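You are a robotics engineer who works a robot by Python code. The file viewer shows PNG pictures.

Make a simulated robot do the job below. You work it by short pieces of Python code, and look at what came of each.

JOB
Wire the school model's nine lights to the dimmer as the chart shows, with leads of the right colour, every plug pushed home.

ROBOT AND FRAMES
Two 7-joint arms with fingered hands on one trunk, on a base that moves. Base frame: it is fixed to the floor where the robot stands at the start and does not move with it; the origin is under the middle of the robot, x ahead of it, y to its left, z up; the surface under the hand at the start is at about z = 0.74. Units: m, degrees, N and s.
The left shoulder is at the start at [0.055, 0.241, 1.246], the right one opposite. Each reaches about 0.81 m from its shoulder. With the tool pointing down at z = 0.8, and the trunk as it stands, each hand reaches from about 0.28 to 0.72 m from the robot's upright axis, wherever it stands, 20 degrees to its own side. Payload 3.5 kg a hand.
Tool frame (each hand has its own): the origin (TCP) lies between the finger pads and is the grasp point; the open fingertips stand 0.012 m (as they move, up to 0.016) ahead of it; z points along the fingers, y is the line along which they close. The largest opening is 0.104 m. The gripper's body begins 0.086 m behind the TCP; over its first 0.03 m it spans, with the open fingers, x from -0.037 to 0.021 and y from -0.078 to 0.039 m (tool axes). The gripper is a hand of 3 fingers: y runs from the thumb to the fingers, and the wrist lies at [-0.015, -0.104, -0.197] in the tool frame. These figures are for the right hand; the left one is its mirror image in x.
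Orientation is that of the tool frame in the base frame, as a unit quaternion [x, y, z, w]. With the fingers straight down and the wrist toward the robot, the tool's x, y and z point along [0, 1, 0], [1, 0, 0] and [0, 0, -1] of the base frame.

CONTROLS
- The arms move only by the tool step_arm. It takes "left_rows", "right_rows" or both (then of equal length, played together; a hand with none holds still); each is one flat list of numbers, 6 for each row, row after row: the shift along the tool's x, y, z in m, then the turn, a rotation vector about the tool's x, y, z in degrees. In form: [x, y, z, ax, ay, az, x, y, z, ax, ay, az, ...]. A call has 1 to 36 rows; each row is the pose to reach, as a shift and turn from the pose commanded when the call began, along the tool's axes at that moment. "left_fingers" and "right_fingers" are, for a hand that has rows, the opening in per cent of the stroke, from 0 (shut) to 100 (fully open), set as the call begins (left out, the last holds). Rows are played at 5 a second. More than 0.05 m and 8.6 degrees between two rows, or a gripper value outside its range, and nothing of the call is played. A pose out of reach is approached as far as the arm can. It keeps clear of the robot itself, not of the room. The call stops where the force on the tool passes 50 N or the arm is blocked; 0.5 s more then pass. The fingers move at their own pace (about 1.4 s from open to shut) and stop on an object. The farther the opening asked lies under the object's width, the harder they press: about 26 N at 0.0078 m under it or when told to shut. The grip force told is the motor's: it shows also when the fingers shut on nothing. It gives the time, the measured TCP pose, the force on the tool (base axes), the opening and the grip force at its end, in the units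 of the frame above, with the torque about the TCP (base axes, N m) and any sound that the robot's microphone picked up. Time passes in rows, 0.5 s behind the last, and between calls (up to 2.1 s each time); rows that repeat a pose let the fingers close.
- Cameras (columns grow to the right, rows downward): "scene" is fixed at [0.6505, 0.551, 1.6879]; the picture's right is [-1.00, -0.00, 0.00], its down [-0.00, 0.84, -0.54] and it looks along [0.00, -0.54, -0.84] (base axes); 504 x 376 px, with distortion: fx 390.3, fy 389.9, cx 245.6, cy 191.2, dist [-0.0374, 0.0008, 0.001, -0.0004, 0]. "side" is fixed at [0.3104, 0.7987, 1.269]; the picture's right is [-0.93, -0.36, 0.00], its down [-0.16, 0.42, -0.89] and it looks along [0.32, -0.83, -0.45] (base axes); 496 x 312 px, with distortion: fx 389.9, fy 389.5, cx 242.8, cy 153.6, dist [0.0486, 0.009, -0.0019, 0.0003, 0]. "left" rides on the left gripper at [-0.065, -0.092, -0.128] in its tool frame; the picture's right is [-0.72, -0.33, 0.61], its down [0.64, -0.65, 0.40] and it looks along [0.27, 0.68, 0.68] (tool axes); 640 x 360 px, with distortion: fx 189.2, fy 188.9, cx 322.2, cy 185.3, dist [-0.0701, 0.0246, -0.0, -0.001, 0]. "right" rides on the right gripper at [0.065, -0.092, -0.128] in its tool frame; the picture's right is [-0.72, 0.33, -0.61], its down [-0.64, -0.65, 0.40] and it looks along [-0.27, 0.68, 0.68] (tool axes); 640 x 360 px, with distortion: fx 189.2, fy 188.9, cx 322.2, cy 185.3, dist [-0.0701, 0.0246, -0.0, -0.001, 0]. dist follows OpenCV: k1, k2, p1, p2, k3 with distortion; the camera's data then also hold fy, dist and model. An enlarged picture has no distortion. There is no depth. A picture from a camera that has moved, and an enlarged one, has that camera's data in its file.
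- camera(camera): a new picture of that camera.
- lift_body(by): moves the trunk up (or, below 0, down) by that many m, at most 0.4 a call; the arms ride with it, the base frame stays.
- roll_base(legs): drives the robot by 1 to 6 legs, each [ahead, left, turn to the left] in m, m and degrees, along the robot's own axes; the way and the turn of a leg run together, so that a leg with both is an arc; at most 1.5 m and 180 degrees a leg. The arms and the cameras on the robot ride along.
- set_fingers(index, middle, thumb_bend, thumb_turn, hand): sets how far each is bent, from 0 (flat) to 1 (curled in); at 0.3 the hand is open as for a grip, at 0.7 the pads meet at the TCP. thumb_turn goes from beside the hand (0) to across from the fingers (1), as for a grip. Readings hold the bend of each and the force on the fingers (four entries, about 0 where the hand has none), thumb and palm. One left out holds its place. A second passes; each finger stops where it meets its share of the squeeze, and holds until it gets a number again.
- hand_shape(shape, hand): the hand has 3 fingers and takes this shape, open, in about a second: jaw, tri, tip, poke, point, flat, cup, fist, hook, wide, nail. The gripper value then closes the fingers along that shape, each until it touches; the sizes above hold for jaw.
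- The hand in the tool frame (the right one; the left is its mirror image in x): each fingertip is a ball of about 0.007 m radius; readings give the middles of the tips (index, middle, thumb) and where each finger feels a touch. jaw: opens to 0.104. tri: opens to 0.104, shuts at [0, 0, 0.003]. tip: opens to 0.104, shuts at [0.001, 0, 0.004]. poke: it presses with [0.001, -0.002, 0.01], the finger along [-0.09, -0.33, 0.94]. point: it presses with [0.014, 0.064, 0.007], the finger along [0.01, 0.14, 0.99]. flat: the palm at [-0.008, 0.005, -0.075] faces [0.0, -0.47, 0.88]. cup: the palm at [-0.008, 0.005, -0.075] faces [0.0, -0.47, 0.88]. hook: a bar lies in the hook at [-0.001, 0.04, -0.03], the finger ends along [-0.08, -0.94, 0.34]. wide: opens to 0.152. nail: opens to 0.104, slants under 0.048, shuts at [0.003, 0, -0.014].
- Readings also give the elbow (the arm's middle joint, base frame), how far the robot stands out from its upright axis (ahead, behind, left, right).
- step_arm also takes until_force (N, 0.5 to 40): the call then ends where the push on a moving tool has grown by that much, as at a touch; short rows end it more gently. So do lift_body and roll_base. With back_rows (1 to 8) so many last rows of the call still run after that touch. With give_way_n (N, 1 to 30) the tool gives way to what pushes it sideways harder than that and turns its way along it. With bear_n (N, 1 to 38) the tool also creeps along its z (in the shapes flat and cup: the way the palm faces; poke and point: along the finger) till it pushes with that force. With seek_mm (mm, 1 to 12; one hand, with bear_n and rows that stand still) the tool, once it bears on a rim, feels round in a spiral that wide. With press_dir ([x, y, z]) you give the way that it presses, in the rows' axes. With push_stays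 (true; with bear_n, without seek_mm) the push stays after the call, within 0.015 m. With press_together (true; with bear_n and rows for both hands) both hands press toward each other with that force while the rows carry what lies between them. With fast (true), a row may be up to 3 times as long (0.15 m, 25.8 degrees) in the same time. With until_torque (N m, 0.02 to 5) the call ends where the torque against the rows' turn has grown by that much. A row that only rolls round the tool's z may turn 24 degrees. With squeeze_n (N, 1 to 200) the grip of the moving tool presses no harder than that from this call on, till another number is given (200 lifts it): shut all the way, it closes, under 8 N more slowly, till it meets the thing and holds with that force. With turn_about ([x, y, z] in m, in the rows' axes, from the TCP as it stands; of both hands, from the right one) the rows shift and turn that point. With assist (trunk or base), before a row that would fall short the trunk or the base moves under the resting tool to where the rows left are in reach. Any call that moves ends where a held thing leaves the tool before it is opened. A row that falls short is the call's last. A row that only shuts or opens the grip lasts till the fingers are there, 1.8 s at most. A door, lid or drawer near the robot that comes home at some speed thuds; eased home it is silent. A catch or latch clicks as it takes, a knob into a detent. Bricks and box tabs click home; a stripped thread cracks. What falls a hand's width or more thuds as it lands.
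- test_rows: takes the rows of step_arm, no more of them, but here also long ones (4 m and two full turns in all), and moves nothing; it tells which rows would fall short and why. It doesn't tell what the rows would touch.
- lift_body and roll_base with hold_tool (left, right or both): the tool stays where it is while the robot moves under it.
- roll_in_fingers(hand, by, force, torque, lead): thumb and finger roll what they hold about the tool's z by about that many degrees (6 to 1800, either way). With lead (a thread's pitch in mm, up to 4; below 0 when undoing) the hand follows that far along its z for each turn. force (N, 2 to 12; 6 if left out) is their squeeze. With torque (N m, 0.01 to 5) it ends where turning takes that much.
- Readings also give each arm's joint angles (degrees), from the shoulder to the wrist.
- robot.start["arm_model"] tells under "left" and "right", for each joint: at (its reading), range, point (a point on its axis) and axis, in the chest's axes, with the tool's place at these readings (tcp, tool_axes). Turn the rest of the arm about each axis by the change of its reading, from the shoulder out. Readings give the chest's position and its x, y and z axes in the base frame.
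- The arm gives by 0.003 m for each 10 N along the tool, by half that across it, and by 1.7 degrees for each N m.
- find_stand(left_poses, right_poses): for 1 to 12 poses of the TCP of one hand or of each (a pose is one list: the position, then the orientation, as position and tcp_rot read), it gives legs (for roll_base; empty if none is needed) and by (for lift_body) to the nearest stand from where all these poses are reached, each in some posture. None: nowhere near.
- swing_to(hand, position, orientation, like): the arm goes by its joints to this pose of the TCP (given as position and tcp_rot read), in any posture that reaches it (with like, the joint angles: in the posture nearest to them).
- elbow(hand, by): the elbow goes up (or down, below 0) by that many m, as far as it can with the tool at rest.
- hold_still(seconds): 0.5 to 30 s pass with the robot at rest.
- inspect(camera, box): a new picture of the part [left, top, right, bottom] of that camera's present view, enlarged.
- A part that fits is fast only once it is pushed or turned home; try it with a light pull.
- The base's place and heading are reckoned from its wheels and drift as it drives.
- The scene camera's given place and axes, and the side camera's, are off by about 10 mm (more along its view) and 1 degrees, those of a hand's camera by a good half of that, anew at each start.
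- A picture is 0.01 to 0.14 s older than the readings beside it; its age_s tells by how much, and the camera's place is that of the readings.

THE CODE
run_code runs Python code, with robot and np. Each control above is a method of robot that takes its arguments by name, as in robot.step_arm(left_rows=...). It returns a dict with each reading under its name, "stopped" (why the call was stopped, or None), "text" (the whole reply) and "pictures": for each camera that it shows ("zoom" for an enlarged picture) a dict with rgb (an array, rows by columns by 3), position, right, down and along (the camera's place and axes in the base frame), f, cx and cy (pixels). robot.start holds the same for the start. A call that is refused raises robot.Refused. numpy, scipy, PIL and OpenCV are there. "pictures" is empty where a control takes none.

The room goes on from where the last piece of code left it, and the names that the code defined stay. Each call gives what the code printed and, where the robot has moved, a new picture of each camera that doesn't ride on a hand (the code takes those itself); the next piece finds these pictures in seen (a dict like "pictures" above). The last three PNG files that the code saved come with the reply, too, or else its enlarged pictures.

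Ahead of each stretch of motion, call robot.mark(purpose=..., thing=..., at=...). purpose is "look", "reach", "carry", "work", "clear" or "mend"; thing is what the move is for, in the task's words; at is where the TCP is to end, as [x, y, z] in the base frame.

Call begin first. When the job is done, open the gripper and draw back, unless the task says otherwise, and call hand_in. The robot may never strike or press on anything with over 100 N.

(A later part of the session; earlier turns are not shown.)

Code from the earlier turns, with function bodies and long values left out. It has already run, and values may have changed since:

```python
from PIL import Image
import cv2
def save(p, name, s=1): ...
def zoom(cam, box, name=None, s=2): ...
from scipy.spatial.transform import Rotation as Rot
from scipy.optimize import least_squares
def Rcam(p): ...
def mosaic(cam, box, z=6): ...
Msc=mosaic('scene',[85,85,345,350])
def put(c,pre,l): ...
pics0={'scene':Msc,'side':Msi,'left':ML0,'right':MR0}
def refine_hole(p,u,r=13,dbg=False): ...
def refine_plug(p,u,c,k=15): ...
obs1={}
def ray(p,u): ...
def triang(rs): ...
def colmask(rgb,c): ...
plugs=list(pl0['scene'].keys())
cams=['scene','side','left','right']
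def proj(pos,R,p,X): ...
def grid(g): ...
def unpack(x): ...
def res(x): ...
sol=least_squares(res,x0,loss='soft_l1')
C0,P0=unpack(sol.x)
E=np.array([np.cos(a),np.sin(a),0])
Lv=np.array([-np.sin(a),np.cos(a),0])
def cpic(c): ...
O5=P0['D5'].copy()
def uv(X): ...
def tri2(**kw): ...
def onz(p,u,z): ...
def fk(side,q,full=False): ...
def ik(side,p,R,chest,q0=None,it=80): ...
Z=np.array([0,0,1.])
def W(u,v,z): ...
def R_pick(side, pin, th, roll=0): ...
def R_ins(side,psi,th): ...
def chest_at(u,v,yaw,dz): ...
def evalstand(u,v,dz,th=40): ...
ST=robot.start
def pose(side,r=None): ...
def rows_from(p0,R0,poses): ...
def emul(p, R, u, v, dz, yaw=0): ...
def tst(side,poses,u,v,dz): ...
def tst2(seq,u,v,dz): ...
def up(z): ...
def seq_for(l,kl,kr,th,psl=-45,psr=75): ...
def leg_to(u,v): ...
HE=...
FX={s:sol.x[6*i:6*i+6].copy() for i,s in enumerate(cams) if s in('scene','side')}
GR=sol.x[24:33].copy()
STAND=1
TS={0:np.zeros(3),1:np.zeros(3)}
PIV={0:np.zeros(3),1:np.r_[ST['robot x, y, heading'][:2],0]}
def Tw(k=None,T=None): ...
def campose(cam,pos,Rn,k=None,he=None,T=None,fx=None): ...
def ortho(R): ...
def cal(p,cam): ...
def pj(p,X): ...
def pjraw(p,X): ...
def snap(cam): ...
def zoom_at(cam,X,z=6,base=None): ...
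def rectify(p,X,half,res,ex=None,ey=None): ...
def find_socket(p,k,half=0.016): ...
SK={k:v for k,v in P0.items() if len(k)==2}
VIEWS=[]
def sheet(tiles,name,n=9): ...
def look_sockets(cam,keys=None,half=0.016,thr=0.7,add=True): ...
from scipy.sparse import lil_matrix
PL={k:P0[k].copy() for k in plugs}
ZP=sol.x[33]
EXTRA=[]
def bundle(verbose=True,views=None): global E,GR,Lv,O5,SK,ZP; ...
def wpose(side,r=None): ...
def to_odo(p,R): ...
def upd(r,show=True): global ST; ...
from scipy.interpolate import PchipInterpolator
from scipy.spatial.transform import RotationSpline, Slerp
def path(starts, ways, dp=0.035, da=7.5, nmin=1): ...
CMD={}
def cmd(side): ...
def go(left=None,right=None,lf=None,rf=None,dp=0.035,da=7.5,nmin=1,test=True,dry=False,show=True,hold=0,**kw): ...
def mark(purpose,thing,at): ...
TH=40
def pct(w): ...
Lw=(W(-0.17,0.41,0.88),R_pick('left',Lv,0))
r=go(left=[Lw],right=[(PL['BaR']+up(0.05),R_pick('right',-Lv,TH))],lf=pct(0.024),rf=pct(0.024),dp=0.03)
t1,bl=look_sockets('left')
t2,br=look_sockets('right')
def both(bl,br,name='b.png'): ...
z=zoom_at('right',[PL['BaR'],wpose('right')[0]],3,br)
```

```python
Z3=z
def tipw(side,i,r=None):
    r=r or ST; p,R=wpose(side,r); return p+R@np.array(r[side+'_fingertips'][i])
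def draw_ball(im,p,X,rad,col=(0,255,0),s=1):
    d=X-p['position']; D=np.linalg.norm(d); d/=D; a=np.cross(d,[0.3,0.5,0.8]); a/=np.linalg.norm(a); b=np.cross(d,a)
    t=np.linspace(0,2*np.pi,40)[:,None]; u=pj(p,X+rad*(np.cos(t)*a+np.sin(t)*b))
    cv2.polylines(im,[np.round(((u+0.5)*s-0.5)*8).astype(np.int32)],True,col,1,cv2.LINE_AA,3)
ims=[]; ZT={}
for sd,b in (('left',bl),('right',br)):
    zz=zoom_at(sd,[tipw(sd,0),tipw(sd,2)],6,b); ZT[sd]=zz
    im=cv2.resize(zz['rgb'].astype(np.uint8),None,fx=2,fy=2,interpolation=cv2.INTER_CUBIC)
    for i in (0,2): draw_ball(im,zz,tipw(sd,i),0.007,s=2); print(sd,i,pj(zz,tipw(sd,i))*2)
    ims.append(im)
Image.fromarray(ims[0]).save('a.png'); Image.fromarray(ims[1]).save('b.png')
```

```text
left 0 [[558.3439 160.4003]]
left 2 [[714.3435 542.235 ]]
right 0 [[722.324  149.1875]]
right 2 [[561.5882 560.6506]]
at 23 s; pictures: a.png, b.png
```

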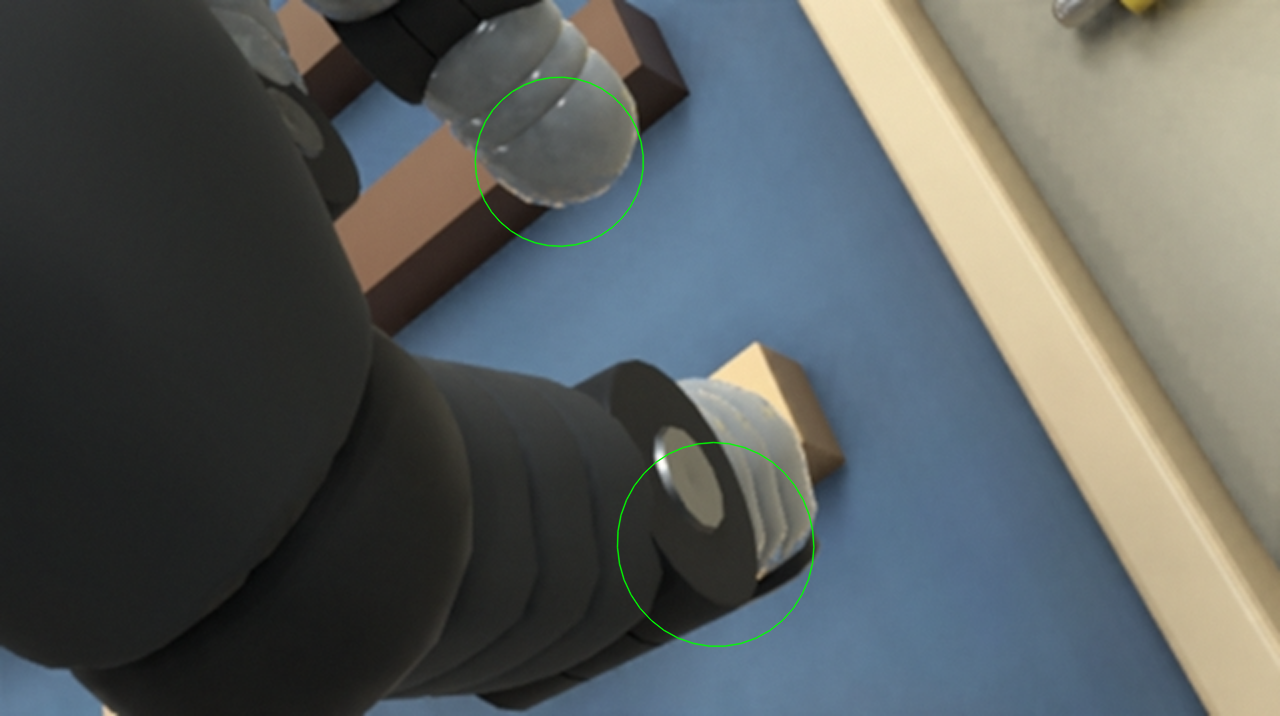

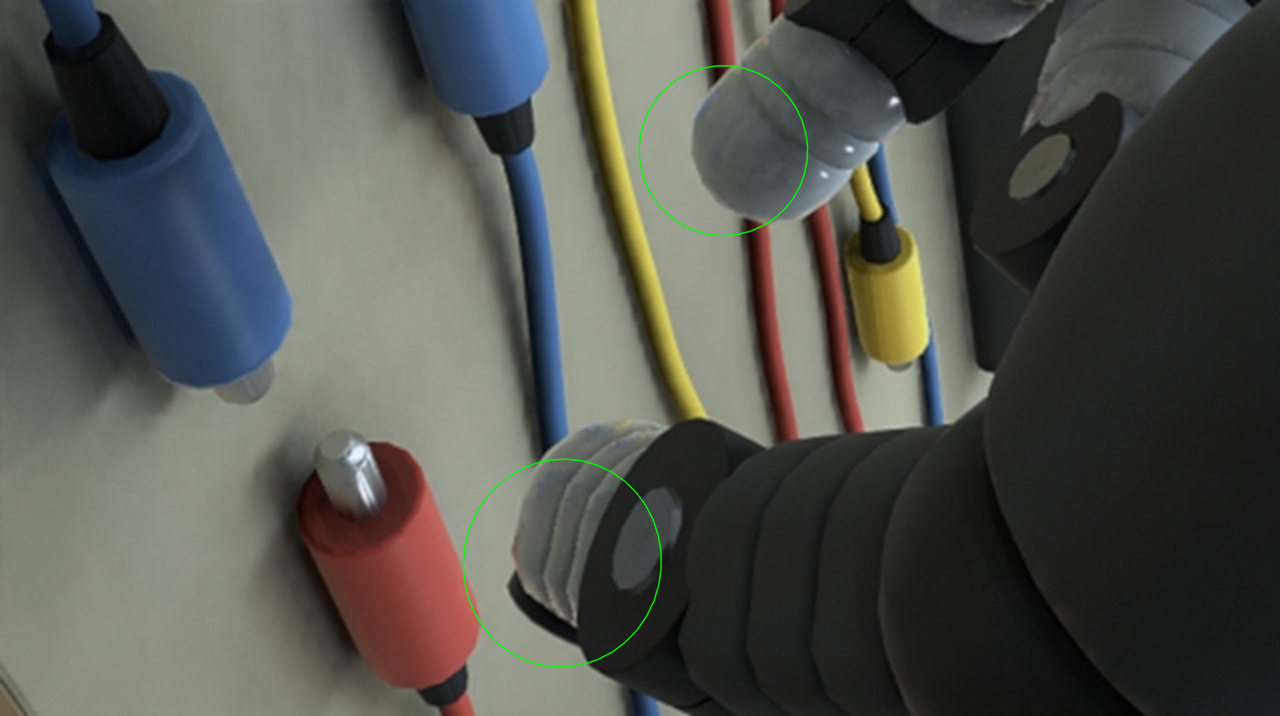

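```python
def tip_constraint(sd,zz,i,u,sig):
    p,R=pose(sd); X=p+R@np.array(ST[sd+'_fingertips'][i]); Xc=zz['nR'].T@(X-zz['npos'])
    m=np.array([(u[0]-zz['cx'])/zz['f'],(u[1]-zz['cy'])/zz['f']]); o=12 if sd=='left' else 18
    def f(x):
        v=Rot.from_rotvec(x[o+3:o+6]).as_matrix().T@(Xc-x[o:o+3]); return (v[:2]-m*v[2])/sig
    return f
h=lambda a:(np.array(a)+0.5)/2-0.5
EXTRA[:]=[tip_constraint('left',ZT['left'],0,h((556,126)),0.0005),tip_constraint('left',ZT['left'],2,h((712,484)),0.001),
          tip_constraint('right',ZT['right'],0,h((774,142)),0.0005),tip_constraint('right',ZT['right'],2,h((616,520)),0.001)]
def addview(z,pts,s=1):
    VIEWS.append(dict(cam=z['cam'],npos=z['npos'],nR=z['nR'],stand=z['stand'],f=z['f'],obs={k:np.array([((u[0]+.5)/s-.5-z['cx'])/z['f'],((u[1]+.5)/s-.5-z['cy'])/z['f']]) for k,u in pts.items()}))
addview(Z3,dict(BaR=(537,323),BcL=(680,202),RcL=(644,488),RbL=(827,139),BbL=(871,37),YbR=(889,357)),2)
_=bundle()
t2,br=look_sockets('right',['D2','D3','D4','D5','M2','M3','M4','M5'],add=False); sheet(t2,'a.png')
PD=dict(rb=0.007,hl=0.014,rp=0.0025,lp=0.010,lr=0.009)
def basis(a):
    b=np.cross(a,[0.31,0.52,0.79]); b/=np.linalg.norm(b); return b,np.cross(a,b)
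def plug_pts(c,a,part,n=36):
    b,d=basis(a); t=np.linspace(0,2*np.pi,n,endpoint=False)[:,None]; ring=np.cos(t)*b+np.sin(t)*d; hl,rb,rp,lp,lr=[PD[k] for k in('hl','rb','rp','lp','lr')]
    if part=='body': L=[(-hl,rb),(hl,rb)]
    if part=='pin': L=[(hl,rp)]+[(hl+lp-rp+rp*np.sin(q),rp*np.cos(q)) for q in np.linspace(0,np.pi/2,5)]
    if part=='relief': L=[(-hl,0.0042),(-hl-lr,0.0027)]
    return np.vstack([c+s*a+r*ring for s,r in L])
def outline(p,c,a,part):
    u=pj(p,plug_pts(c,a,part)); i=cv2.convexHull(u.astype(np.float32),returnPoints=False)[:,0]; return u[i],i
def draw_plug(im,p,c,a,s=1,col=(0,255,0)):
    for part in('body','pin','relief'):
        u,_=outline(p,c,a,part); cv2.polylines(im,[np.round(((u+0.5)*s-0.5)*8).astype(np.int32)],True,col,1,cv2.LINE_AA,3)
def chroma(rgb,c):
    f=cv2.GaussianBlur(rgb.astype(np.float32),(0,0),0.8); R,G,B=f[...,0],f[...,1],f[...,2]; S=R+G+B+25
    return {'B':(B-R)/S*1.3,'R':(R-G)/S,'Y':((R+G)/2-B)/S*1.2}[c]
from scipy.ndimage import map_coordinates
def fit_plug(ps,col,c,a,sig_c=(0.01,0.01,0.01),sig_a=(0.3,0.3),Rp=None,rng=(0.004,0.002,0.001,0.0007),dims=False,ret=False):
    # ps: pictures; prior on the centre along Rp's columns; prior on the axis (two turns)
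    Rp=np.eye(3) if Rp is None else Rp; c0,a0=c.copy(),a.copy(); chs=[chroma(p['rgb'],col) for p in ps]
    b1=np.cross(Rp[:,2],a0); 
    if np.linalg.norm(b1)<0.2: b1=np.cross(Rp[:,1],a0)
    b1/=np.linalg.norm(b1); b2=np.cross(a0,b1); x=np.r_[np.zeros(5),PD['rb'],PD['hl']]
    def un(x):
        aa=a0+x[3]*b1+x[4]*b2
        if dims: PD['rb'],PD['hl']=x[5],x[6]
        return c0+Rp@x[:3],aa/np.linalg.norm(aa)
    for rg in rng:
        c,a=un(x); data=[]
        for p,ch in zip(ps,chs):
            u,idx=outline(p,c,a,'body'); mm=((c-p['position'])@p['along'])/p['f']; cen=u.mean(0); step=0.0007/mm; items=[]
            for i in range(len(u)):
                A,B=u[i],u[(i+1)%len(u)]; L=np.linalg.norm(B-A)
                if L<1e-3: continue
                n=np.array([B[1]-A[1],A[0]-B[0]])/L
                if n@(A-cen)<0: n=-n
                m=max(1,int(round(L/step)))
                for t in (np.arange(m)+0.5)/m:
                    q=A+t*(B-A); Rg=max(3,rg/mm); ss=np.arange(-Rg-2,Rg+2.01,0.5); pts=q+ss[:,None]*n
                    if pts.min()<1 or pts[:,0].max()>ch.shape[1]-2 or pts[:,1].max()>ch.shape[0]-2: continue
                    v=map_coordinates(ch,[pts[:,1],pts[:,0]],order=1); g=v[:-8]-v[8:]; k=g.argmax()
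                    if g[k]<0.075 or k==0 or k==len(g)-1 or v[k]<0.13: continue
                    w=np.clip(g[max(0,k-4):k+5]-0.6*g[k],0,None); s0=(w*ss[4:-4][max(0,k-4):k+5]).sum()/w.sum()
                    items.append((idx[i],idx[(i+1)%len(u)],t,*n,*(q+s0*n),min(1,L/step/m)))
            data.append((p,np.array(items).reshape(-1,8),mm))
        def F(x):
            c,a=un(x); r=[]
            for p,it,mm in data:
                if not len(it): continue
                U=pj(p,plug_pts(c,a,'body')); q=U[it[:,0].astype(int)]*(1-it[:,2:3])+U[it[:,1].astype(int)]*it[:,2:3]
                r.append(((q-it[:,5:7])*it[:,3:5]).sum(1)*mm/max(0.00015,rg/8,0.6*mm))
            r=np.concatenate(r) if r else np.zeros(1)
            r=np.sign(r)*np.sqrt(np.log1p(r**2))*0.5
            return np.r_[r,x[:3]/sig_c,x[3:5]/sig_a,(x[5:]-[0.007,0.014])/0.002]
        s=least_squares(F,x,x_scale=[1e-3]*3+[0.05]*2+[1e-3]*2); x=s.x
    c,a=un(x); sd=np.sqrt(np.diag(np.linalg.inv(s.jac.T@s.jac)))
    info=dict(n=[len(d[1]) for d in data],rms=float(np.sqrt(np.mean((2*s.fun[:-7])**2))),sd=np.round(np.r_[sd[:3]*1e3,np.degrees(sd[3:5])],2),data=data)
    return c,a,info
def crop_over(p,c,a,half=0.03,size=360,extra=None,pts=None):
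    mm=((c-p['position'])@p['along'])/p['f']; u=pj(p,c)[0]; s=size/(2*half/mm)
    q=dict(p); q['f']=p['f']*s; q['cx']=(p['cx']-u[0])*s+size/2; q['cy']=(p['cy']-u[1])*s+size/2
    im=cv2.warpAffine(p['rgb'].astype(np.uint8),np.array([[s,0,size/2-u[0]*s],[0,s,size/2-u[1]*s]]),(size,size),flags=cv2.INTER_CUBIC)
    if a is not None: draw_plug(im,q,c,a)
    if extra: extra(im,q)
    cv2.putText(im,p['cam'],(2,12),0,0.45,(255,0,255),1)
    return im
RT=lambda: np.array([E,Lv,Z]).T
tl=[]
for k in('BaR','RcL','BcL'):
    a0=Lv*(1 if k[2]=='L' else -1)
    ps=[zoom_at('right',PL[k],6,br),cal(Msc,'scene')]
    c,a,info=fit_plug(ps,k[0],PL[k],a0,sig_c=(0.01,0.01,0.002),sig_a=(0.2,0.02),Rp=RT(),dims=True)
    print(k,uv(c)-uv(PL[k]),RT().T@a,PD,info['n'],info['rms'],info['sd']); tl+=[crop_over(p,c,a) for p in ps]
sheet(tl,'b.png',3)
```

```text
rms 0.42 grid [ 0.7167 -0.0888  0.7776 -0.2511  0.0562  0.0974 -0.     -0.      0.0562] sdz 0.7 ZP 0.7448 T [ 5.3032  3.4169 -2.1688]
 L [ 0.9753  5.0076 -3.9435  3.1879 -4.7742 -3.8208] sd [0.5 0.5 0.8 1.9 1.5 1.6]
 R [-4.9154 -0.7052 -4.2615  3.1375 -3.6588 -0.1134] sd [0.5 0.5 0.8 2.2 1.7 1.6]
 last view nuisance [[-0.3, 0.2, 0.1, -0.1, 0.2, -0.1], [0.3, -0.0, -0.1, 0.2, -0.6, -0.2], [0.0, -0.2, -0.0, -0.4, 0.0, -0.2], [-0.0, 0.0, -0.1, 0.2, 0.2, 0.1]]
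right D5(10.1,-6.0)
BaR [0.0001 0.0007 0.0008] [ 0.002  -1.     -0.0007] {'rb': np.float64(0.006227476992793134), 'hl': np.float64(0.012045845033065827), 'rp': 0.0025, 'lp': 0.01, 'lr': 0.009} [52, 91] 0.6094512050688011 [0.07 0.19 0.12 0.49 0.64]
RcL [-0.      0.0005  0.0006] [ 0.0095  0.9999 -0.007 ] {'rb': np.float64(0.0063479006193900645), 'hl': np.float64(0.012363620311427707), 'rp': 0.0025, 'lp': 0.01, 'lr': 0.009} [69, 95] 0.7402263947812163 [0.07 0.19 0.1  0.49 0.56]
BcL [-0.0002  0.0003  0.0008] [0.0111 0.9999 0.0028] {'rb': np.float64(0.006240897636541156), 'hl': np.float64(0.012673548373523639), 'rp': 0.0025, 'lp': 0.01, 'lr': 0.009} [84, 95] 0.8046321829396106 [0.07 0.17 0.08 0.56 0.52]
at 23 s; pictures: a.png, b.png
```

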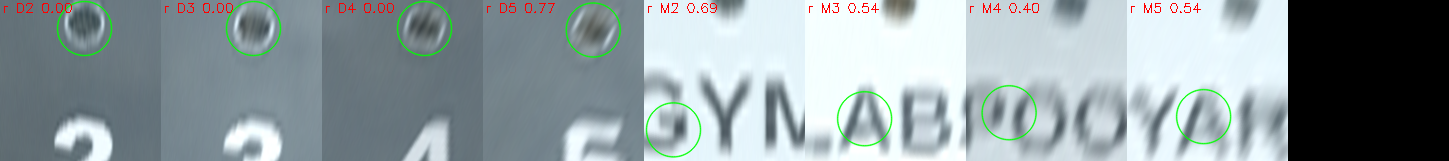

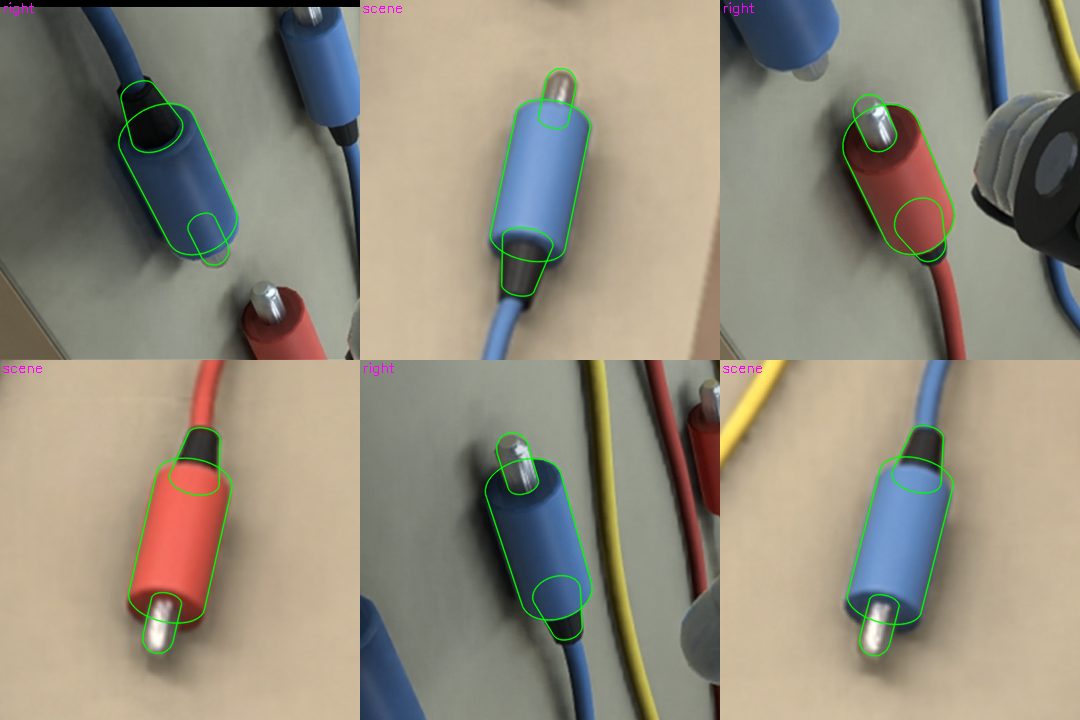

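```python
PD.update(rb=0.0064,hl=0.0129,lp=0.010,lr=0.009)
t2,br=look_sockets('right',['D2','D3','D4','D5','M2','M3','M4','M5'],half=0.026,thr=0.72); sheet(t2,'a.png')
_=bundle()
def measure_plug(k,ps,c0=None,a0=None,show=True):
    a0=Lv*(1 if k[2]=='L' else -1) if a0 is None else a0; c0=PL[k] if c0 is None else c0
    c,a,info=fit_plug(ps,k[0],c0,a0,sig_c=(0.01,0.01,0.0007),sig_a=(0.2,0.01),Rp=RT())
    print(k,'uvz',uv(c),'d',(uv(c)-uv(PL[k]))*1e3,'yaw %.1f'%np.degrees(np.arcsin(np.cross(a0,a)[2])),info['n'],'%.2f'%info['rms'],info['sd'])
    a=a*[1,1,0]; a/=np.linalg.norm(a)
    return c,a,[crop_over(p,c,a) for p in ps]
c,a,tl=measure_plug('BaR',[zoom_at('right',PL['BaR'],6)]); sheet(tl,'b.png',1)
print(uv(wpose('right')[0]), ST['right_elbow'])
```

```text
right D2(11.6,-0.8) D3(10.7,-2.5) D4(10.7,-4.4) D5(10.1,-5.9) M2(16.8,-0.8) M3(15.8,-2.8) M4(15.6,-4.9) M5(15.3,-6.8)
rms 0.44 grid [ 0.7156 -0.0883  0.7786 -0.2492  0.0561  0.0972 -0.     -0.      0.0561] sdz 0.6 ZP 0.7457 T [ 4.649   3.1052 -1.8242]
 L [ 1.0795  4.8513 -4.7599  2.2472 -5.1015 -4.7798] sd [0.5 0.5 0.7 1.8 1.4 1.4]
 R [-4.8474 -0.8854 -4.7251  3.4575 -4.3824 -2.1644] sd [0.4 0.5 0.7 1.9 1.2 1.3]
 last view nuisance [[0.3, 0.0, -0.0, 0.7, -0.9, -0.6], [-0.0, -0.2, -0.0, -0.6, 0.1, -0.4], [-0.0, -0.1, 0.2, -0.6, -0.1, -0.0], [0.1, 0.1, -0.4, 0.1, 1.4, 0.5]]
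BaR uvz [-0.2438  0.0338  0.7447] d [ 0.9254 -1.1373 -0.9891] yaw 1.0 [65] 0.55 [0.48 0.7  0.49 0.64 0.49]
[-0.2396  0.0302  0.7923] [0.5103, -0.0895, 1.0909]
at 23 s; pictures: a.png, b.png
```

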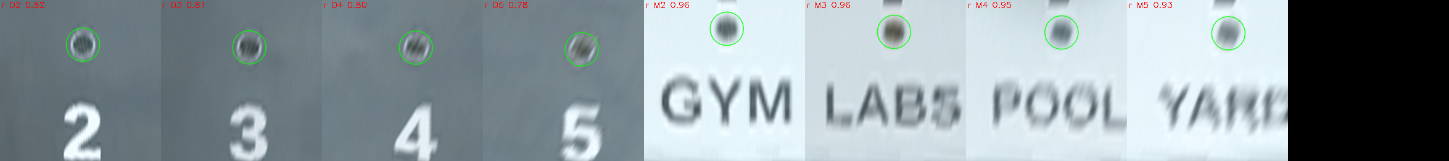

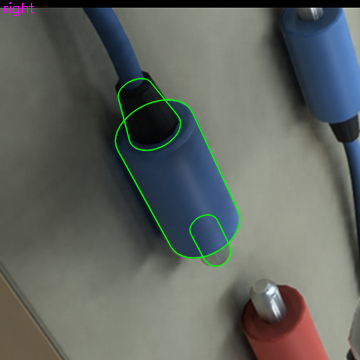

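```python
TIPC=np.array([0.0005,-0.0003,0.0033])
def tipc(side): return TIPC*[-1 if side=='left' else 1,1,1]
def grasp_pose(side,c,a,th=None,back=0.0015,dz=0.0,roll=0):
    R=R_pick(side,a,TH if th is None else th,roll); return c-a*back+up(dz)-R@tipc(side),R
cR,aR,_=measure_plug('BaR',[zoom_at('right',PL['BaR'],6),cal(Msc,'scene')])
cR[2]=ZP
g=grasp_pose('right',cR,aR)
mark('reach','blue lead for GYM',g[0])
r=go(right=[(g[0]+up(0.02),g[1]),(g[0]+up(0.008),g[1])],dp=0.015)
print('tips z',tipw('right',0)[2],tipw('right',2)[2])
br=snap('right'); z=zoom_at('right',[cR,wpose('right')[0]],5,br)
c2,a2,tl=measure_plug('BaR',[z],cR,aR)
def tips(im,q,side=None):
    for i in (0,2): draw_ball(im,q,tipw(side or q['cam'],i),0.007,(255,255,0))
sheet([crop_over(z,c2,a2,size=600,extra=tips)],'a.png',1)
print((wpose('right')[0]-g[0])@RT()*1e3)
```

```text
BaR uvz [-0.2446  0.0353  0.7455] d [ 0.1397  0.3506 -0.1877] yaw 0.5 [69, 96] 0.82 [0.08 0.19 0.11 0.47 0.45]
t=23.5 stop=None
 left uvz=[-0.1606  0.4057  0.8791] F=[ 0.9 -0.3 -0.2] w=0.0237 g=0.1
 right uvz=[-0.244   0.0397  0.7568] F=[-0.6  0.2 -0.7] w=0.0248 g=0.1
  >> right joints allow a turn about the tool's z of: [60.0, -270.0]
tips z 0.7535021516398566 0.7543774660352923
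BaR uvz [-0.2445  0.033   0.7453] d [ 0.2243 -1.9217 -0.3828] yaw 0.0 [42] 0.57 [0.9  1.09 0.54 1.2  0.57]
[0.374  1.2124 8.2477]
at 24 s; pictures: scene, side, a.png
```

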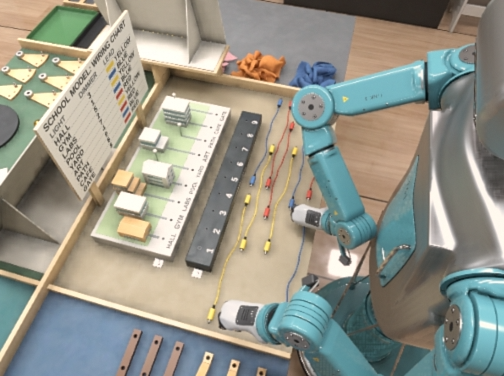

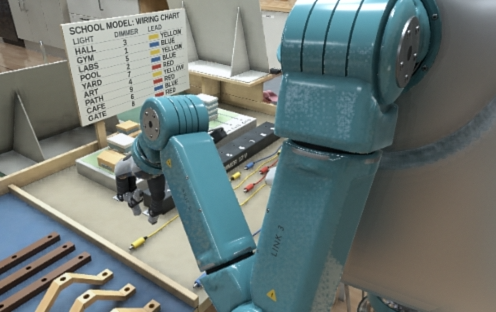

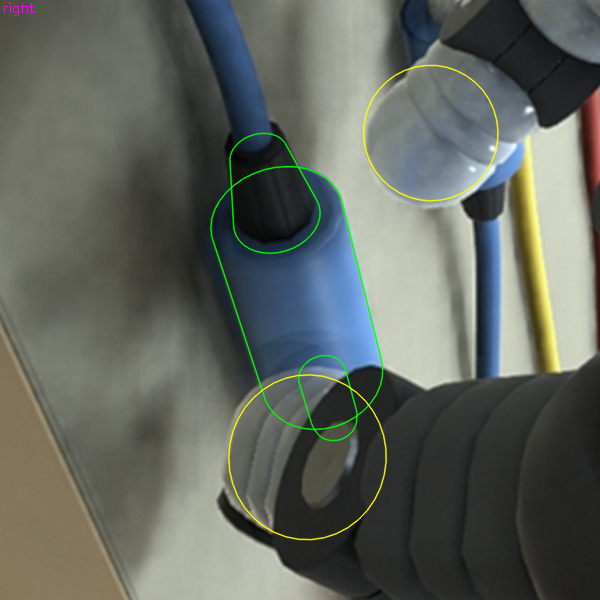

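```python
p0=g[0]-Lv*0.0012-E*0.0004
r=go(right=[(p0-up(0.002),g[1])],dp=0.002,until_force=2.5,test=False)
print('tips z',tipw('right',0)[2],tipw('right',2)[2],r['right_finger forces'],(wpose('right')[0]-g[0])@RT()*1e3)
```

```text
t=25.1 stop=stopped in row 5 (right hand): the force on the tool changed by as much as was asked; the commanded pose now lies on the row's line, as far along as the tool got
 left uvz=[-0.1607  0.4057  0.8791] F=[-0.4 -1.   0.8] w=0.0237 g=0.1
 right uvz=[-0.244   0.0386  0.7508] F=[0.1 0.2 1.2] w=0.0247 g=0.1
  >> right_touch: [[0.0027, 0.0209, 0.0124], -, [0.0027, -0.0227, 0.0121]]
  >> right joints allow a turn about the tool's z of: [60.0, -270.0]
  >> stopped in row 5 (right hand): the force on the tool changed by as much as was asked; the commanded pose now lies on the row's line, as far along as the tool got
tips z 0.7474809249942008 0.7493304766551749 [0.4, 0.1, 0.0, 0.1, 0.7, 0.0] [0.3526 0.0725 2.2477]
at 25 s; pictures: scene, side
```

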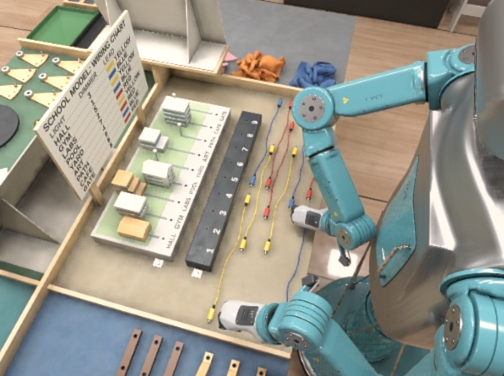

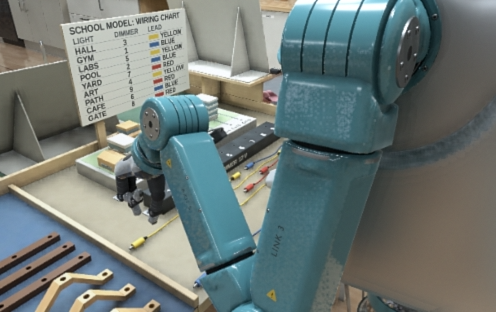

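```python
def grip(side,val=0,n=1,**kw):
    r=robot.step_arm(**{side+'_rows':[0.0]*6*n,side+'_fingers':val},**kw); return upd(r)
mark('reach','blue lead for GYM',wpose('right')[0])
r=grip('right',0); print(r['right_fingertips'],r['right_finger forces'],r['right_bend'])
z=zoom_at('right',[wpose('right')[0]],6); c2,a2,tl=measure_plug('BaR',[z],cR,aR)
sheet([crop_over(z,c2,a2,size=600,extra=tips)],'a.png',1)
```

```text
t=25.8 stop=None
 left uvz=[-0.1606  0.4057  0.8791] F=[-0.   0.5  0.3] w=0.0237 g=0.0
 right uvz=[-0.2448  0.0378  0.7521] F=[1.8 0.3 2.5] w=0.0125 g=0.1
  >> left_mean force: [0.04, -0.18, -0.01]
  >> right_mean force: [0.09, -0.15, 1.5]
  >> right_touch: [[0.0023, 0.0152, 0.0136], -, -]
  >> right joints allow a turn about the tool's z of: [60.0, -270.0]
[[0.0001, 0.0128, 0.0038], [-0.0094, -0.0042, -0.0473], [0.0, -0.0143, 0.0036]] [2.9, 0.0, 0.1, 0.0, 0.1, 0.1] [0.64, 0.93, 0.65, 1.0]
BaR uvz [-0.2432  0.0337  0.7458] d [ 1.5439 -1.259   0.0552] yaw 2.3 [21] 0.66 [1.17 1.33 0.63 2.   0.57]
at 26 s; pictures: scene, side, a.png
```

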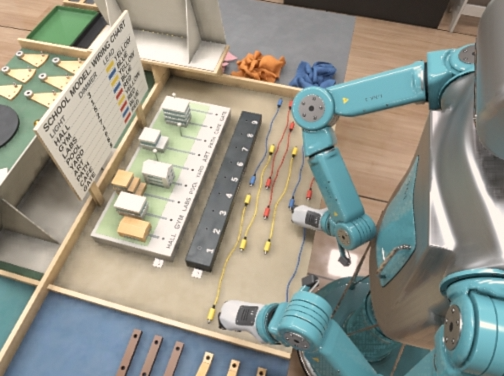

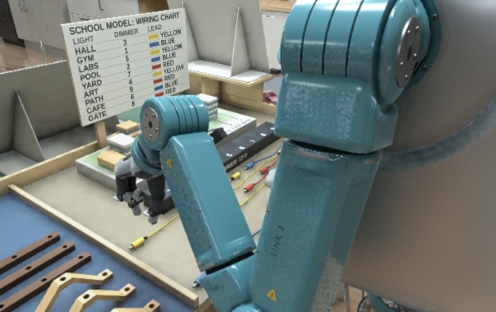

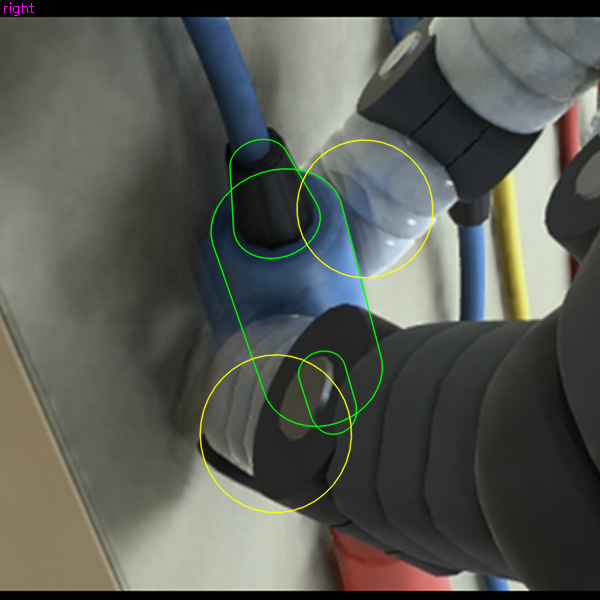

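```python
r=upd(robot.hold_still(seconds=0.5)); print(r['right_fingertips'],r['right_finger forces'],r['right_bend'])
z=zoom_at('right',[wpose('right')[0]],6); c2,a2,tl=measure_plug('BaR',[z],cR,aR)
zs=zoom_at('scene',[cR],6); zi=zoom_at('side',[cR],6)
sheet([crop_over(q,c2,a2,size=500,extra=lambda im,q:tips(im,q,'right')) for q in (z,zs,zi)],'a.png',3)
```

```text
t=26.8 stop=None
 left uvz=[-0.1606  0.4057  0.879 ] F=[-0.5  0.6 -0.5] w=0.0237 g=0.0
 right uvz=[-0.2441  0.0379  0.7511] F=[ 0.3 -0.4  2.9] w=0.0070 g=25.4
  >> left_mean force: [-0.12, 0.3, -0.21]
  >> right_mean force: [0.04, -0.08, 3.22]
  >> right_touch: [[0.0009, 0.0053, 0.005], -, [0.0017, -0.0074, 0.0034]]
[[0.0011, 0.0089, 0.004], [-0.0094, -0.0033, -0.0516], [-0.0007, -0.0111, 0.0019]] [22.5, 0.1, 0.0, 0.0, 20.9, 0.0] [0.69, 0.96, 0.66, 1.0]
BaR uvz [-0.2427  0.0335  0.7457] d [ 2.0894 -1.4338  0.0113] yaw 4.8 [24] 0.84 [1.19 1.31 0.64 2.27 0.57]
at 27 s; pictures: scene, side, a.png
```

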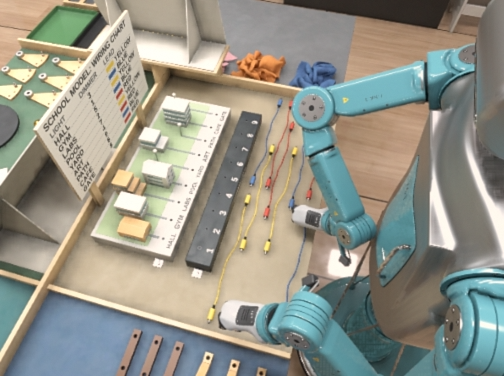

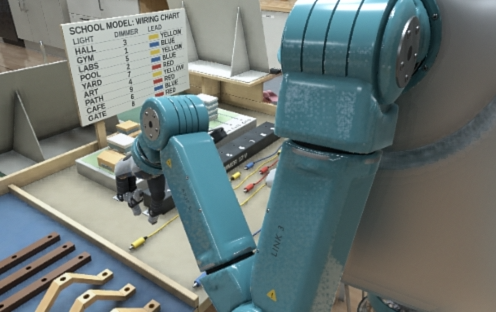

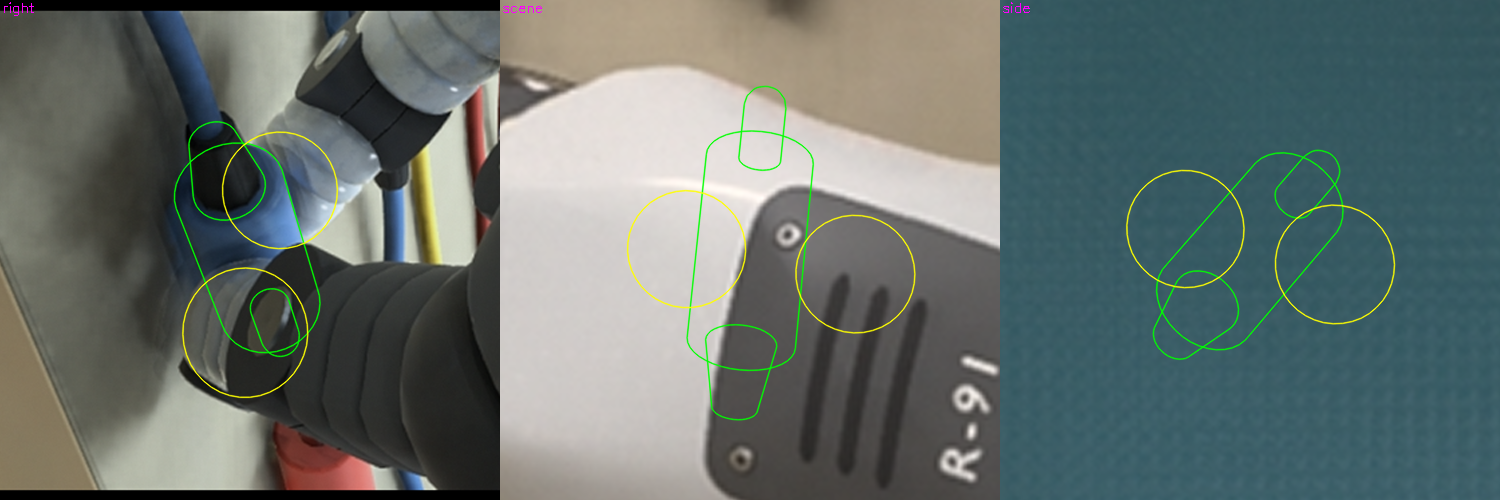

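```python
pr,Rr=wpose('right'); pl,Rl=wpose('left')
gl=grasp_pose('left',PL['BaL'],Lv)
Rh=(W(-0.23,0.11,0.795),R_ins('right',90,TH))
right=[(pr+up(0.015)+Lv*0.003,Rr),(pr+up(0.04)+Lv*0.04,R_pick('right',-Lv,0)),Rh]
left=[(pl,Rl),(W(-0.21,0.39,0.85),R_pick('left',Lv,8)),(gl[0]+up(0.035),gl[1])]
go(left=left,right=right,dry=True)
mark('carry','blue lead for GYM',Rh[0])
r=go(left=left,right=right)
print(r['right_fingertips'],r['right_finger forces'],r['right_joint angles'],r['left_joint angles'])
bl=snap('left'); br=snap('right'); both(bl,br)
def inhand0(side,th=None):
    th=TH if th is None else th; sg=-1 if side=='right' else 1
    a=np.array([sg*np.cos(np.radians(th)),0,np.sin(np.radians(th))]); return tipc(side)+[0,-0.0007,0]+a*0.0015+0.001*np.array([-sg*a[2],0,abs(a[0])]),a
IH={'right':inhand0('right'),'left':inhand0('left')}
def held(side):
    p,R=wpose(side); return p+R@IH[side][0],R@IH[side][1]
c,a=held('right')
ps=[zoom_at(cm,[c],6) for cm in ('right','left','scene','side')]
sheet([crop_over(q,c,a,size=400,half=0.035) for q in ps],'a.png',4)
```

```text
13 rows: left hand would fall short: row 4, 5, 6, 7 (row 4: joint 4 at its end (1 is at the shoulder); short by 0.012 m and 1.0 degrees; another posture of the arm reaches the last pose; with assist the robot looks for a place from which the rows are in reach) | right hand would fall short: row 2, 3, 4, 5, 6, 7, 8, 9, 10, 11, 12, 13 (row 2: the arm would meet the robot's body; short by 0.004 m and 3.0 degrees; another posture of the arm reaches the last pose; with assist the robot looks for a place from which the rows are in reach)
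Traceback (most recent call last):
  File "code26", line 9, in <module>
    r=go(left=left,right=right)
  File "code17", line 109, in go
    if 'fall short' in t: raise RuntimeError(t)
                          ^^^^^^^^^^^^^^^^^^^^^
RuntimeError: left hand would fall short: row 4, 5, 6, 7 (row 4: joint 4 at its end (1 is at the shoulder); short by 0.012 m and 1.0 degrees; another posture of the arm reaches the last pose; with assist the robot looks for a place from which the rows are in reach) | right hand would fall short: row 2, 3, 4, 5, 6, 7, 8, 9, 10, 11, 12, 13 (row 2: the arm would meet the robot's body; short by 0.004 m and 3.0 degrees; another posture of the arm reaches the last pose; with assist the robot looks for a place from which the rows are in reach)
at 27 s; pictures: scene, side
```

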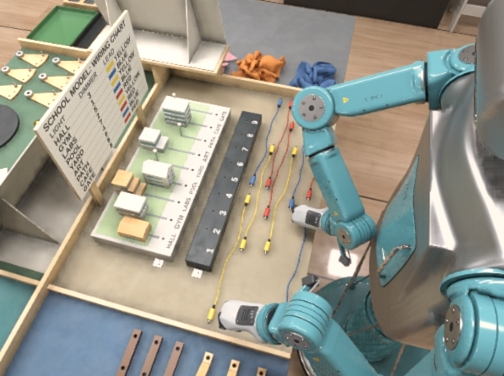

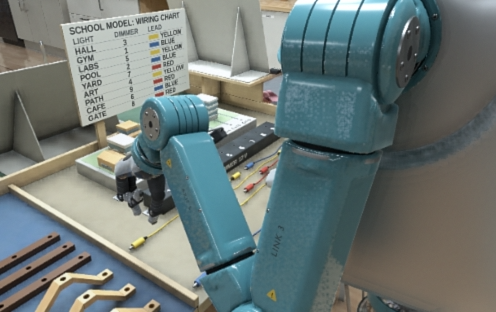

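```python
def dry(**k):
    import io,contextlib
    f=io.StringIO()
    with contextlib.redirect_stdout(f): go(dry=True,**k)
    return f.getvalue().strip().replace('with assist the robot looks for a place from which the rows are in reach','')
for uu in (-0.21,-0.18):
  for psi in (90,70):
    Rh=(W(uu,0.115,0.795),R_ins('right',psi,TH))
    right=[(pr+up(0.015)+E*0.012,Rr),(W(uu,0.075,0.79),R_pick('right',-Lv,10)),Rh]
    print(uu,psi,dry(right=right))
    left=[(pl,Rl),(W(-0.18,0.39,0.83),R_pick('left',Lv,8)),(gl[0]+up(0.035),gl[1])]
    print('   ',dry(right=right,left=left))
```

```text
-0.21 90 13 rows: every row is in reach
    13 rows: every row is in reach
-0.21 70 13 rows: every row is in reach
    13 rows: every row is in reach
-0.18 90 13 rows: every row is in reach
    13 rows: every row is in reach
-0.18 70 13 rows: every row is in reach
    13 rows: every row is in reach
at 27 s; pictures: scene, side
```

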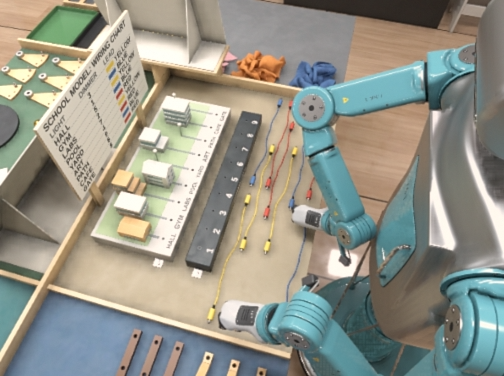

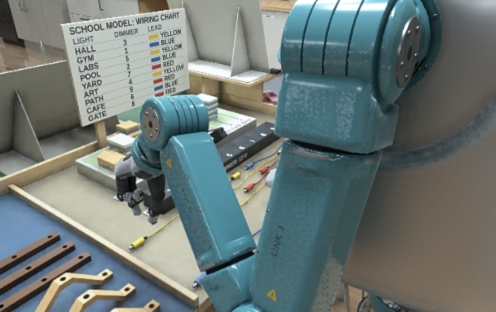

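```python
Rh=(W(-0.21,0.115,0.795),R_ins('right',80,TH))
right=[(pr+up(0.015)+E*0.010,Rr),(W(-0.21,0.075,0.79),R_pick('right',-Lv,10)),Rh]
mark('carry','blue lead for GYM',Rh[0])
r=go(left=left,right=right)
print(r['right_fingertips'],r['right_finger forces'],r['right_joint angles'],r['left_joint angles'])
bl=snap('left'); br=snap('right'); both(bl,br)
def inhand0(side,th=None):
    th=TH if th is None else th; sg=-1 if side=='right' else 1
    a=np.array([sg*np.cos(np.radians(th)),0,np.sin(np.radians(th))]); return tipc(side)+[0,-0.0007,0]+a*0.0015+0.001*np.array([-sg*a[2],0,abs(a[0])]),a
IH={'right':inhand0('right'),'left':inhand0('left')}
def held(side):
    p,R=wpose(side); return p+R@IH[side][0],R@IH[side][1]
c,a=held('right')
ps=[zoom_at(cm,[c],6) for cm in ('right','left','scene','side')]
sheet([crop_over(q,c,a,size=400,half=0.035) for q in ps],'a.png',4)
```

```text
t=29.8 stop=stopped in row 13 (right hand): the held thing left the tool; the commanded pose is now the measured one
 left uvz=[-0.2262  0.3692  0.7905] F=[-0.7  0.1  0. ] w=0.0237 g=0.1
 right uvz=[-0.2082  0.1096  0.7924] F=[ 0.8  0.  -0.3] w=0.0000 g=13.8
  >> left joints allow a turn about the tool's z of: [280.0, -30.0]
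  >> right joints allow a turn about the tool's z of: [100.0, -90.0]
  >> stopped in row 13 (right hand): the held thing left the tool; the commanded pose is now the measured one
[[0.0011, 0.0052, 0.0041], [-0.0093, -0.0028, -0.0479], [-0.0015, -0.0077, 0.0028]] [0.0, 0.0, 0.1, 0.1, 0.0, 0.0] [64.9, 44.2, -119.5, 129.8, -18.3, -64.7, 143.0] [-6.9, 11.0, -40.7, 127.3, -47.8, -93.5, 20.9]
at 30 s; pictures: scene, side, b.png, a.png
```

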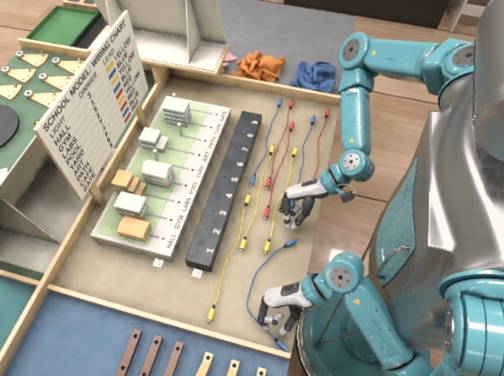

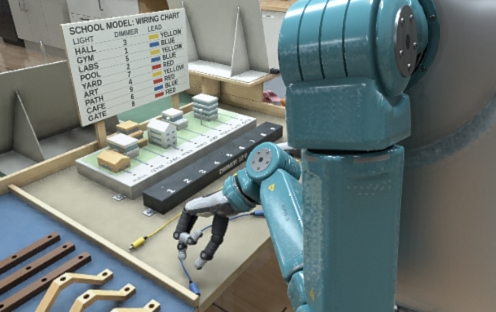

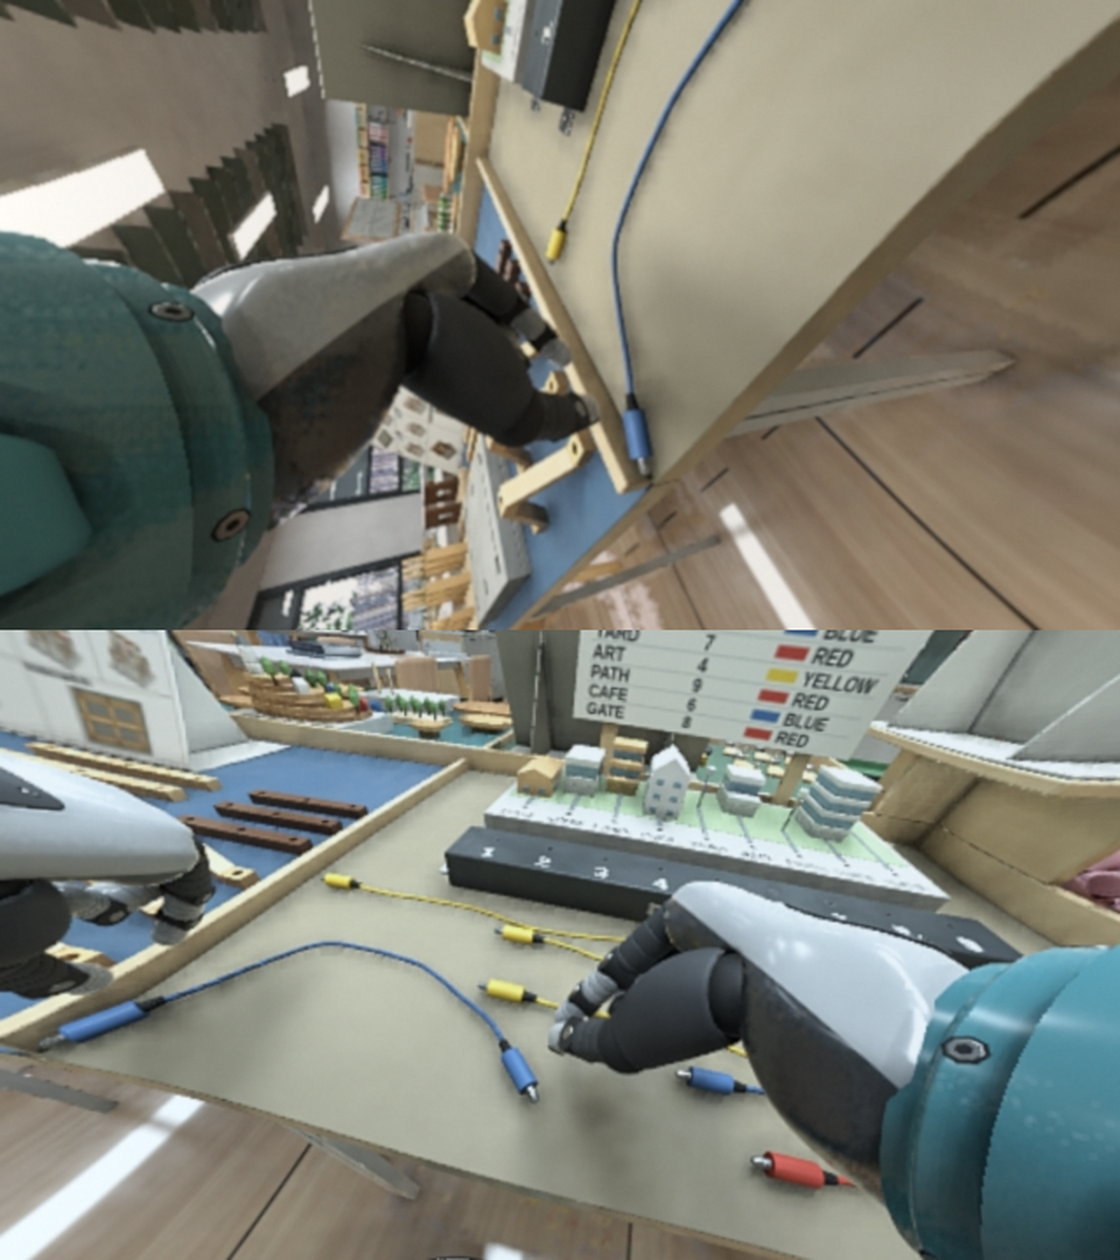

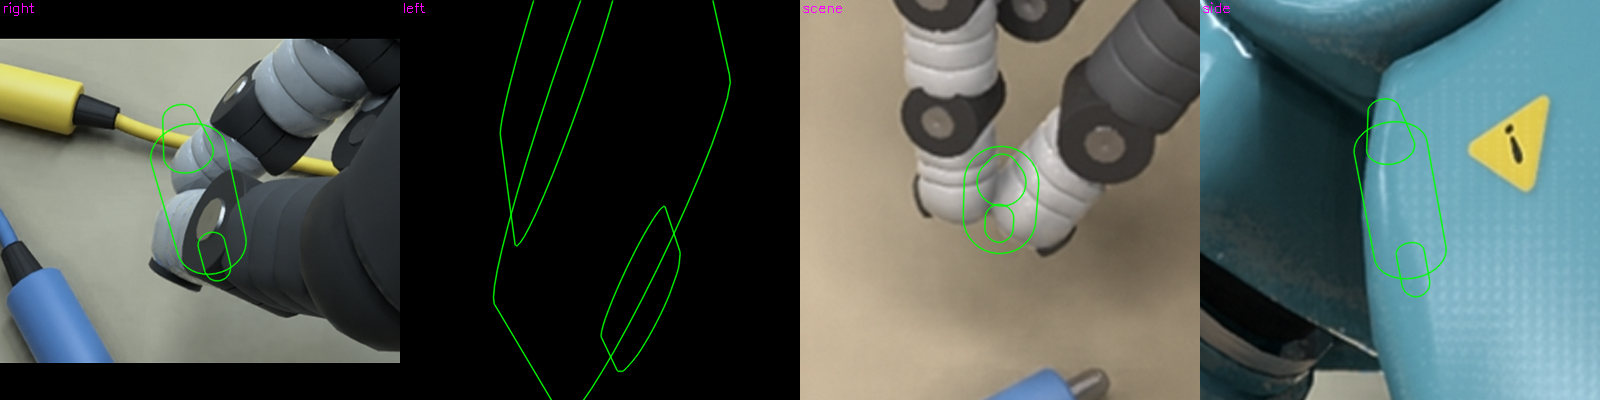

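```python
def topview(p,u0,u1,v0,v1,z,res=0.0005):
    X=W((u0+u1)/2,(v0+v1)/2,z); im=rectify(p,X,((v1-v0)/2,(u1-u0)/2),res)
    for u in np.arange(np.ceil(u0/0.05)*0.05,u1,0.05):
        y=int(round((u1-u)/res)); cv2.line(im,(0,y),(8,y),(0,0,0),1); cv2.putText(im,'%.2f'%u,(9,y+4),0,0.4,(0,0,0),1)
    for v in np.arange(np.ceil(v0/0.05)*0.05,v1,0.05):
        x=int(round((v1-v)/res)); cv2.line(im,(x,0),(x,8),(0,0,0),1); cv2.putText(im,'%.2f'%v,(x-14,20),0,0.4,(0,0,0),1)
    return im
m=cal(mosaic('scene',[235,215,315,360],6),'scene')
Image.fromarray(topview(m,-0.30,-0.10,0.08,0.43,ZP,0.0003)).save('a.png')
t2,br=look_sockets('right',['D1','D2','D3','D4','M1','M2','M3','M4','M5','M6','M7'],half=0.016,thr=0.8); _=bundle()
```

```text
right D1(-2.2,0.4) D2(-1.9,0.6) D3(-1.7,0.8) D4(-1.3,0.8) M1(-2.2,0.4) M2(-1.9,0.6) M3(-1.4,0.7) M4(-0.9,0.6) M5(-0.4,0.2) M6(0.2,-0.1) M7(0.6,-0.6)
rms 0.48 grid [ 0.7147 -0.0883  0.7791 -0.2509  0.056   0.0971 -0.     -0.      0.056 ] sdz 0.5 ZP 0.7463 T [ 4.7184  2.3676 -1.7871]
 L [ 0.5578  5.2992 -4.9057  3.4077 -3.948  -3.5831] sd [0.5 0.5 0.7 1.4 1.3 1.2]
 R [-4.4153 -1.3927 -5.3493  1.7327 -5.6493 -0.6953] sd [0.4 0.4 0.6 1.3 1.  1. ]
 last view nuisance [[-0.0, -0.2, -0.0, -0.5, 0.0, -0.3], [-0.1, -0.1, 0.2, -0.7, 0.0, -0.3], [-0.1, 0.3, -0.4, -0.4, 1.6, 0.8], [0.7, -0.5, 0.1, 1.5, -1.0, -0.7]]
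at 30 s; pictures: a.png
```

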